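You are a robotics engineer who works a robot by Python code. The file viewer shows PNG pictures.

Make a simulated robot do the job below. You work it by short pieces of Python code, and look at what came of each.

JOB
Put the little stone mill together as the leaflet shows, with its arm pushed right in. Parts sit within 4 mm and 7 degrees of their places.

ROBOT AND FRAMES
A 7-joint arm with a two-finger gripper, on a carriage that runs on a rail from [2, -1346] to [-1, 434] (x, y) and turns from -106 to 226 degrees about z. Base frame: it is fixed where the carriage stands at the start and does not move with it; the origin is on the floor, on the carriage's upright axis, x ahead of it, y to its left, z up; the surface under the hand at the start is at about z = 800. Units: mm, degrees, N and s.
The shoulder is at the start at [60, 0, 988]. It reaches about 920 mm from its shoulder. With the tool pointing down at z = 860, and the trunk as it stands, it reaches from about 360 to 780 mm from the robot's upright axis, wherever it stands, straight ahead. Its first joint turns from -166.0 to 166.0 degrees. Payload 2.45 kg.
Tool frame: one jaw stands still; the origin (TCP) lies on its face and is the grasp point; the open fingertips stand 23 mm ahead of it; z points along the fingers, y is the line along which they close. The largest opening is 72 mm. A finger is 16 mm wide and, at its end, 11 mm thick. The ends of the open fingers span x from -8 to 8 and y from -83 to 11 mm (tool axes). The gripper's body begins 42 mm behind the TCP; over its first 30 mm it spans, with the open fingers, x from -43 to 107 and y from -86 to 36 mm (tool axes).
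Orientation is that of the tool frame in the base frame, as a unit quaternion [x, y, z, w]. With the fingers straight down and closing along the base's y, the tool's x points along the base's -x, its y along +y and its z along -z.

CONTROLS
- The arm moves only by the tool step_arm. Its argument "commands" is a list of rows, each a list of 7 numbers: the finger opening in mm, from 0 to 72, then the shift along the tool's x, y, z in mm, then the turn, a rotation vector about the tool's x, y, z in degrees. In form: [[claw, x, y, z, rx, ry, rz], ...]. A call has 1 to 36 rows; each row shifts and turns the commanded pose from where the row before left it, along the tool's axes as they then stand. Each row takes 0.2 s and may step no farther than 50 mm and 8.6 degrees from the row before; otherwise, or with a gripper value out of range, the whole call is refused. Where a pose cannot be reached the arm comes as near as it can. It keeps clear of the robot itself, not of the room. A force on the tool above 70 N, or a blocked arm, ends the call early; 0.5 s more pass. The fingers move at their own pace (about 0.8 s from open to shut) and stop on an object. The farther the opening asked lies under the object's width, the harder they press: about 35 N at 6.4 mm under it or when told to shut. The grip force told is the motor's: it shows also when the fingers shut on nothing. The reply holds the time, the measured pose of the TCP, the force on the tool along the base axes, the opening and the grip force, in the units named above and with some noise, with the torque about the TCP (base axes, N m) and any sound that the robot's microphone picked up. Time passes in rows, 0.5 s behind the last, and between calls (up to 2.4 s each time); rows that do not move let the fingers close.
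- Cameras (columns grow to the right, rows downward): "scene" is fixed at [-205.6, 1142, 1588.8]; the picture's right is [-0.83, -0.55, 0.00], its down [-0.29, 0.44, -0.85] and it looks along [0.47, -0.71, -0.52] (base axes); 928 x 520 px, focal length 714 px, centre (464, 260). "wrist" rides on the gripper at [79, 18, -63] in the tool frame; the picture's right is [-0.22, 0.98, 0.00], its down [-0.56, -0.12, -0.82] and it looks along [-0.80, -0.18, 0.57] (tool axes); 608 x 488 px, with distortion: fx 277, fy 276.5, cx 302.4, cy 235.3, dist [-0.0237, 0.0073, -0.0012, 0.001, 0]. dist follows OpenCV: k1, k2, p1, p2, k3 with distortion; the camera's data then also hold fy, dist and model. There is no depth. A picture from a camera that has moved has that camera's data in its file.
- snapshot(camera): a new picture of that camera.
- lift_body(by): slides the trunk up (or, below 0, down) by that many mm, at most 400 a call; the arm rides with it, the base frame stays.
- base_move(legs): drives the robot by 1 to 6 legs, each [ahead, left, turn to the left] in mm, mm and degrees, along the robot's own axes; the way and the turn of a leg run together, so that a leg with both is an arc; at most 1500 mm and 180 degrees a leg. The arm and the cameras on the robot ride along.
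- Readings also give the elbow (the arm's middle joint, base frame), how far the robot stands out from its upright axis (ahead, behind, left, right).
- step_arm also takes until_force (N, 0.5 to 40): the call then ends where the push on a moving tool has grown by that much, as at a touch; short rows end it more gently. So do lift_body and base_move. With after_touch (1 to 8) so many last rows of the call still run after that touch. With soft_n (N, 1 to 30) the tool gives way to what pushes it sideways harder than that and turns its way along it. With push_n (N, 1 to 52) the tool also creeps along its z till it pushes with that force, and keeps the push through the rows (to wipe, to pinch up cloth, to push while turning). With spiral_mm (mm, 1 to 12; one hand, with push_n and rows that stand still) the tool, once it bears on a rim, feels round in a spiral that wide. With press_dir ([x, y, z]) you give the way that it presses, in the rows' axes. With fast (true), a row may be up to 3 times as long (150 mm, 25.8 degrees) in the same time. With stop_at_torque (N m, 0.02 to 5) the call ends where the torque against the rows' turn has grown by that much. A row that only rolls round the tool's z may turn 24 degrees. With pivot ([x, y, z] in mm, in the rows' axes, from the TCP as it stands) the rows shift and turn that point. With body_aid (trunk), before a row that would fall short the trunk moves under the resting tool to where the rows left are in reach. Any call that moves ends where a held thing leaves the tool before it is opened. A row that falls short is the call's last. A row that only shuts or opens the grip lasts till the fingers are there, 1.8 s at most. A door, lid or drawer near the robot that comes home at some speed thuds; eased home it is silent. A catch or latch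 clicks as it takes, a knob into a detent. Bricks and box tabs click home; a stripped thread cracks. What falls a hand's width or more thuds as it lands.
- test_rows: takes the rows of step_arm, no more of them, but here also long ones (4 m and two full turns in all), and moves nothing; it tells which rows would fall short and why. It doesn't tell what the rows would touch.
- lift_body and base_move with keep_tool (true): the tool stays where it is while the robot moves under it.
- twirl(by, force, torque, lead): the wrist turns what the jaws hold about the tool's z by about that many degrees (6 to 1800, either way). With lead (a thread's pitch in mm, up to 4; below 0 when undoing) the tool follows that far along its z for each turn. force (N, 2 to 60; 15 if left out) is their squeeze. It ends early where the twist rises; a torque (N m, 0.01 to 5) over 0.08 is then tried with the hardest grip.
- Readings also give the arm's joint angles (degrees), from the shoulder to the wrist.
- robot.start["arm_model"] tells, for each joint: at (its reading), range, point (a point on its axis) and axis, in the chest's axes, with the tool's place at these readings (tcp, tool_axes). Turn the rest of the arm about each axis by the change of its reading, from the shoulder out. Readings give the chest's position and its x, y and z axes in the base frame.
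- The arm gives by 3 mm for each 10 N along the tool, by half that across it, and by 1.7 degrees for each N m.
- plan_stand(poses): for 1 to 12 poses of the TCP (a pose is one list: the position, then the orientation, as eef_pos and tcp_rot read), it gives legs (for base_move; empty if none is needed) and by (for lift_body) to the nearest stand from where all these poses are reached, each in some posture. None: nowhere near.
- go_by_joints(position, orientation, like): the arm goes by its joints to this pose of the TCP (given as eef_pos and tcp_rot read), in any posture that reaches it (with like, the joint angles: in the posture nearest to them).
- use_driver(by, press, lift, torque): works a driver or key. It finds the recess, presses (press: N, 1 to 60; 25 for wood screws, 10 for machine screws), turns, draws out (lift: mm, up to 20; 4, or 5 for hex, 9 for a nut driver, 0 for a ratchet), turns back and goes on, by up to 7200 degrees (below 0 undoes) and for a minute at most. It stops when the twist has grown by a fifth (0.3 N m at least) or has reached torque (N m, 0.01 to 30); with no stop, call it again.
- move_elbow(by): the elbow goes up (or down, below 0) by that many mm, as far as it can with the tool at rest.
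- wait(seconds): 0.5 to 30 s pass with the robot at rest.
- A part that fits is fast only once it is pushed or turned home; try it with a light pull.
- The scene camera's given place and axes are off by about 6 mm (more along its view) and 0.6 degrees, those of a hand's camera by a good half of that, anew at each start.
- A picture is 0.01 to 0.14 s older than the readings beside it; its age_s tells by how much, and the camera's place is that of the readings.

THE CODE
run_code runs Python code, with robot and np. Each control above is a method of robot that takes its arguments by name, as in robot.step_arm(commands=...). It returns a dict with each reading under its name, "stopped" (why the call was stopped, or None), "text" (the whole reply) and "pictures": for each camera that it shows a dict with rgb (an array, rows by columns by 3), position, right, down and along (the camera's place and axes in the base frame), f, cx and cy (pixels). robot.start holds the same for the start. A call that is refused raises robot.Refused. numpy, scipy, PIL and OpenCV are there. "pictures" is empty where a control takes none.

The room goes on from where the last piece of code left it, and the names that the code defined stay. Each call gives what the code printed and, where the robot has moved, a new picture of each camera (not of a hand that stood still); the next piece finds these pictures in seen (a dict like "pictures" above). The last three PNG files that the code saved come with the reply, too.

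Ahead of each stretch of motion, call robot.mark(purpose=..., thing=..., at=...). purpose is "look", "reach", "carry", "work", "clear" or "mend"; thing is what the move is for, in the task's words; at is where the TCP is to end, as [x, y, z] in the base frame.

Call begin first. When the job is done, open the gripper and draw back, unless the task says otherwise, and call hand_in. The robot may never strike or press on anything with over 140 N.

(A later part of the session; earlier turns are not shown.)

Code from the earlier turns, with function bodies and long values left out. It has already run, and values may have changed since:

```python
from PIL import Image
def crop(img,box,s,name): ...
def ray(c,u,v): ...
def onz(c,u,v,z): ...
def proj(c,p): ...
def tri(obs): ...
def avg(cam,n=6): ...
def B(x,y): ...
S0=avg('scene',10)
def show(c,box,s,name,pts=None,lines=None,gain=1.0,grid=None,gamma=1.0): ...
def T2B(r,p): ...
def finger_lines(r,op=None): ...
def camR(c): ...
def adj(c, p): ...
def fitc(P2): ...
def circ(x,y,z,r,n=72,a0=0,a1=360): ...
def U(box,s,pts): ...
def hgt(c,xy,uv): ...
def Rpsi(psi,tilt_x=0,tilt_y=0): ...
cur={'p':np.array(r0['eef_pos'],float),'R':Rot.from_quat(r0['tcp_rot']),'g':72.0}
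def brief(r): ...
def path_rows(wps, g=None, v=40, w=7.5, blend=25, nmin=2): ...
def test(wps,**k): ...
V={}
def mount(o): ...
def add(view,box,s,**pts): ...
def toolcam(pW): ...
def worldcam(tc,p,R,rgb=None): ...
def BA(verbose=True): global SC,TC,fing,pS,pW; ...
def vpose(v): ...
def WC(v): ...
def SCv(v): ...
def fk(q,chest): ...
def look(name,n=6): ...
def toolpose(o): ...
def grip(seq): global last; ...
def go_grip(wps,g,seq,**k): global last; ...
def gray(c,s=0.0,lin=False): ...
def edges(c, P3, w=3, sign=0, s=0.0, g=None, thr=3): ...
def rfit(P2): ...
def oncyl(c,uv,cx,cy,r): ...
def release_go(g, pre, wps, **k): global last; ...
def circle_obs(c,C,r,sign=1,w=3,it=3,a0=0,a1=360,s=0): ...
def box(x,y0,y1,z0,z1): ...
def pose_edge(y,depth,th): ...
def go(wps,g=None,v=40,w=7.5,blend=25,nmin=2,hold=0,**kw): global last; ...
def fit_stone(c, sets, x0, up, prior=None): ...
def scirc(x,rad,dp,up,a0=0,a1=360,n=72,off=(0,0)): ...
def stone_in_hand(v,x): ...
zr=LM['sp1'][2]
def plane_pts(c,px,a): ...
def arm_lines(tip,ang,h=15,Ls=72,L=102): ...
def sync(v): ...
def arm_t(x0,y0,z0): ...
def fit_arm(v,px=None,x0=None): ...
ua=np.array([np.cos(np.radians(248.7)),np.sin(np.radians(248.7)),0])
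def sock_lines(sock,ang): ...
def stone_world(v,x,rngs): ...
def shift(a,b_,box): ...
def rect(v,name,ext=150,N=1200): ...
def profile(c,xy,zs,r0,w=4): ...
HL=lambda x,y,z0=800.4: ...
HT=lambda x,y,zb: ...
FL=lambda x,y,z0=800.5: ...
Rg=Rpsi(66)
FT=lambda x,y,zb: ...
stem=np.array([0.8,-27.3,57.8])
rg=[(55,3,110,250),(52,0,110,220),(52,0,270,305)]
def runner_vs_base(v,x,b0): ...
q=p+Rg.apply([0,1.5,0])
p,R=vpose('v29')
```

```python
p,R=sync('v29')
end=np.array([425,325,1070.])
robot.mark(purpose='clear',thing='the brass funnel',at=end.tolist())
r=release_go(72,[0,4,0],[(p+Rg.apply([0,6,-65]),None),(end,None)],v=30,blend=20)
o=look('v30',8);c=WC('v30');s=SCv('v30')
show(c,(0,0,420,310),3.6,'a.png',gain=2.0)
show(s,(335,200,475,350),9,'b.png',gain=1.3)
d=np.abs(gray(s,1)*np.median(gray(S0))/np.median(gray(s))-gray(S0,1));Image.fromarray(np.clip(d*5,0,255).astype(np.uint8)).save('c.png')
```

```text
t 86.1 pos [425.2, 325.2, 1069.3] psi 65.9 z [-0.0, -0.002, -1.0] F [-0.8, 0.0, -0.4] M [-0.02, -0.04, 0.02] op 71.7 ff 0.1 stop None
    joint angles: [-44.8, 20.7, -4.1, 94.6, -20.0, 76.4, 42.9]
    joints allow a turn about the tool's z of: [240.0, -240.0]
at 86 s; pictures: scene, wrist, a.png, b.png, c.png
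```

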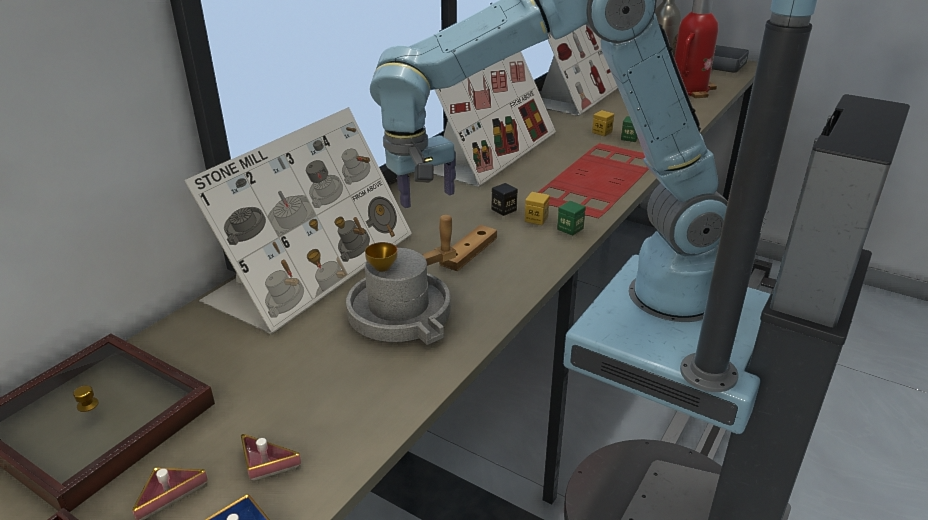

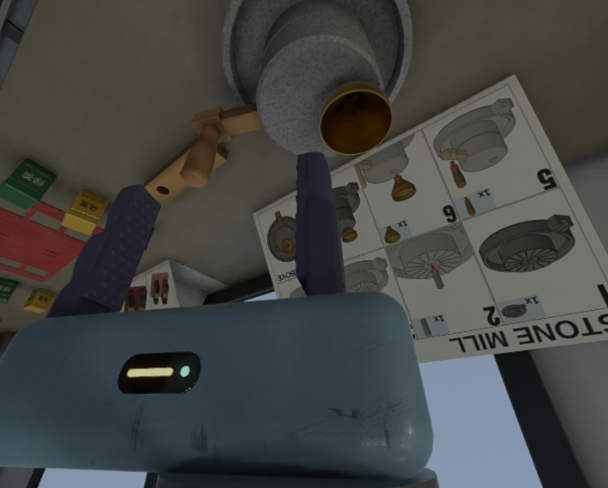

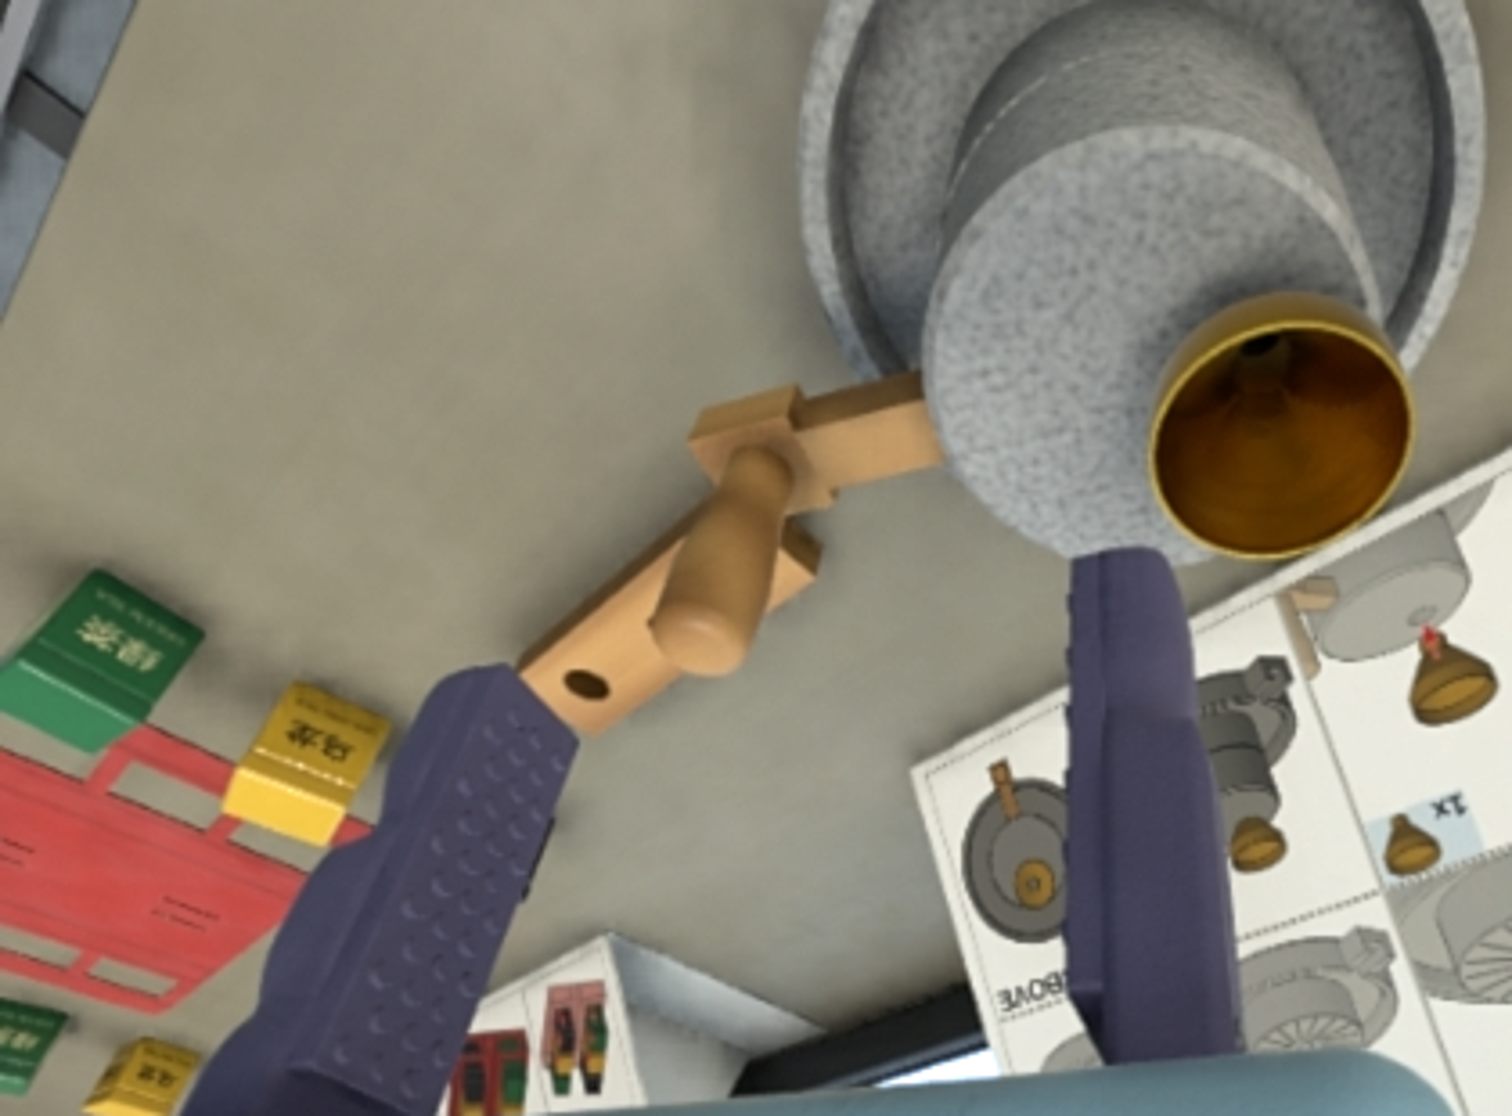

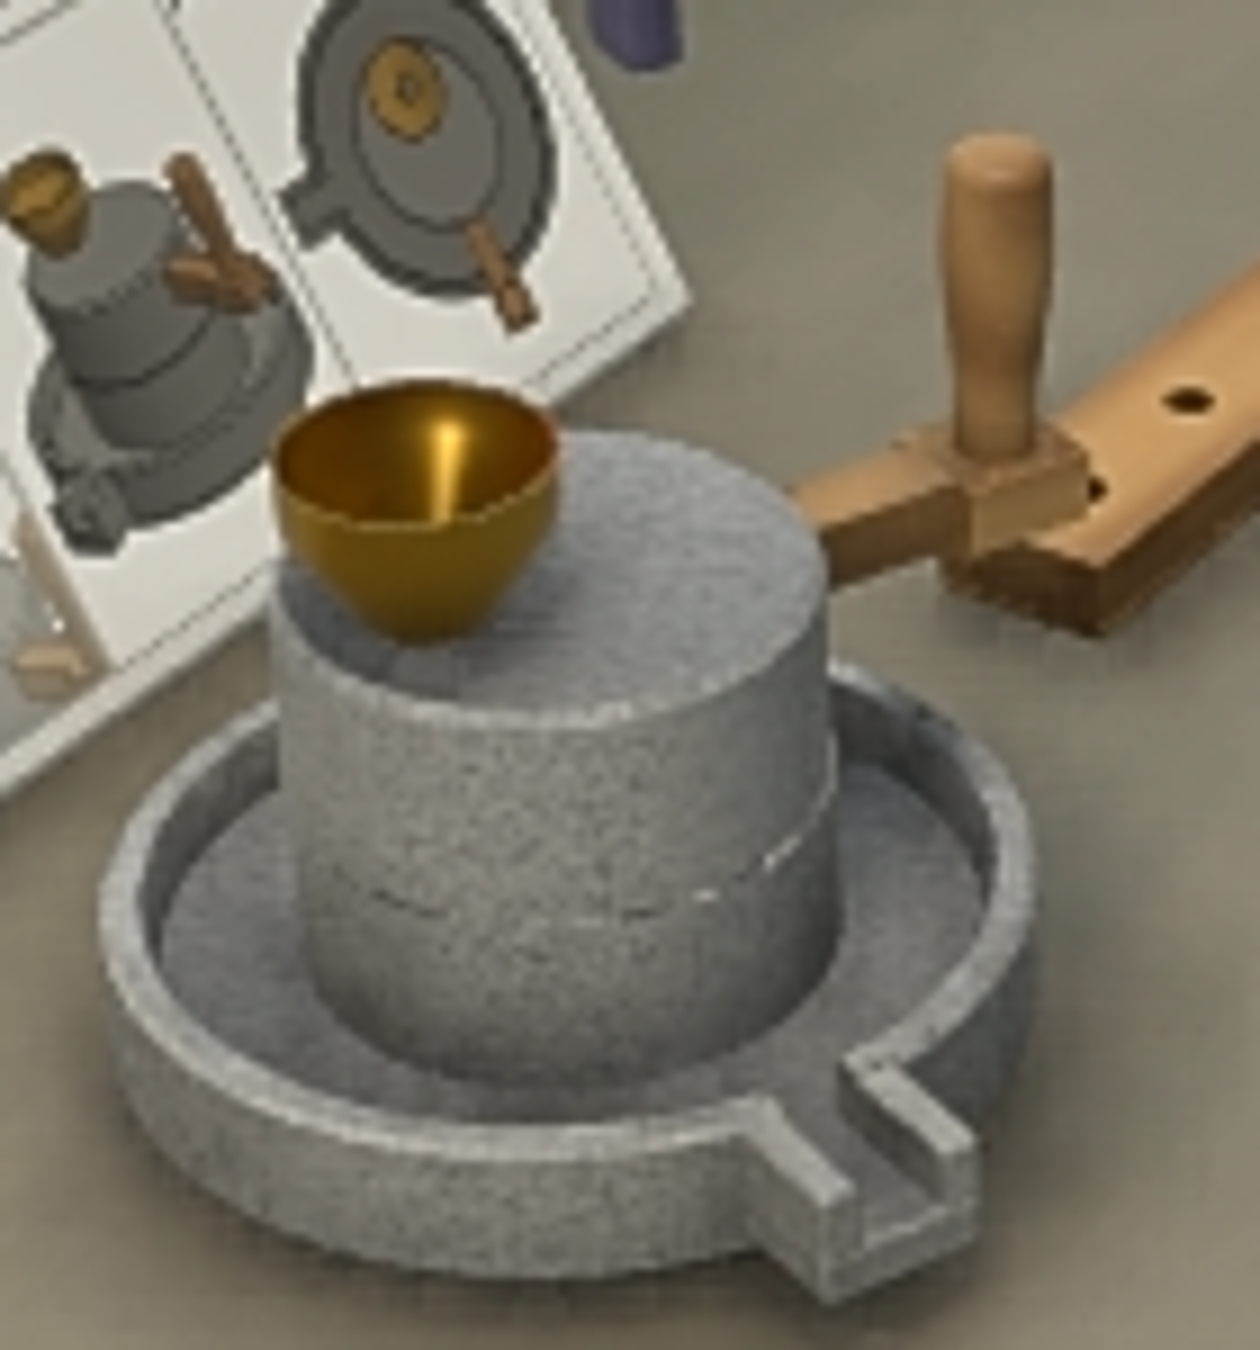

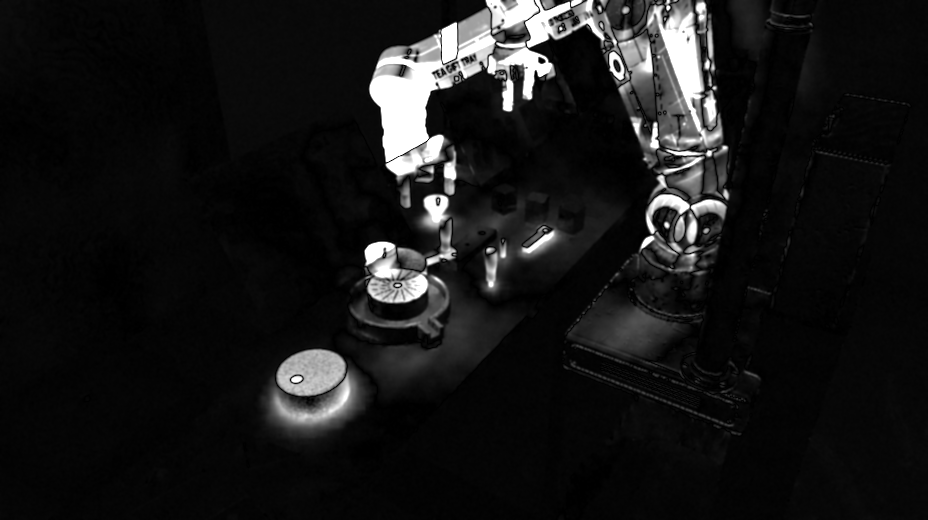

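```python
c=WC('v30');s=SCv('v30')
rg=[(55,3,120,250),(52,0,120,220),(52,0,270,325)]
xw=runner_vs_base('v30',np.array([476.4,306,910.2,0,0]),[476.5,305.7])
Wq=lambda q_:U((0,0),3.6,[q_])[0];Sq=lambda q_:U((335,200),9,[q_])[0]
ht=tri([(c,*Wq((699,645))),(s,*Sq((1000,158)))]);print('handle top',ht)
hb=tri([(c,*Wq((756,479))),(s,*Sq((994,440)))]);print('handle foot',hb)
v=ht[0]-hb[0];print('handle lean',np.degrees(np.arccos(v[2]/np.linalg.norm(v))))
m=hb[0]-xw[:3];print('handle radius',np.linalg.norm(m[:2]),'angle from spout',np.degrees(np.arctan2(m[1],m[0]))%360-158.6)
e1=onz(c,*Wq((687,443)),898.7);e2=onz(c,*Wq((786,415)),899.7);print('head corners along arm',(e1-xw[:3])@ua,(e2-xw[:3])@ua)
fr=fitc([onz(c,*Wq(q_),946) for q_ in[(1148,462),(1195,362),(1300,317),(1385,355),(1415,425),(1365,525),(1260,562),(1180,530)]]);print('funnel rim',fr,'off',fr[:2]-(xw[:2]-28*ua[:2]))
print('funnel rim in scene',fitc([onz(s,*Sq(q_),946) for q_ in[(273,462),(330,400),(430,378),(520,395),(559,440),(510,502),(400,528),(310,508)]]))
```

```text
stone [476.28 306.75 910.91  -0.01   0.  ] med 0.1872950801511639 sd [0.13 0.18 0.48 0.1  0.1 ] 63
stone [476.28 306.79 910.99  -0.01  -0.01] med 0.13293828589121715 sd [0.12 0.16 0.44 0.1  0.1 ] 63
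v30 rim [476.31 305.33  86.99   0.08  36.  ] runner-base [-0.03  1.46] along arm -1.350998619906709 runner in tool [-53.96   4.65 158.8 ]
handle top (array([436.4 , 204.33, 966.5 ]), [array([-0.7,  0.2]), array([-0.3,  0.1])])
handle foot (array([437.97, 204.47, 900.38]), [array([ 0.5, -0. ]), array([ 0.2, -0.1])])
handle lean 1.3635871035888494
handle radius 109.26404536270381 angle from spout 90.87321879864788
head corners along arm 122.62731928212365 92.76120741420296
funnel rim [486.11 331.93  28.4    0.43] off [-0.34 -0.96]
funnel rim in scene [486.31 330.34  27.44   0.32]
at 86 s; pictures: none, as the robot has not moved
```

Request:
hand_in()

```text
Handed in.
```

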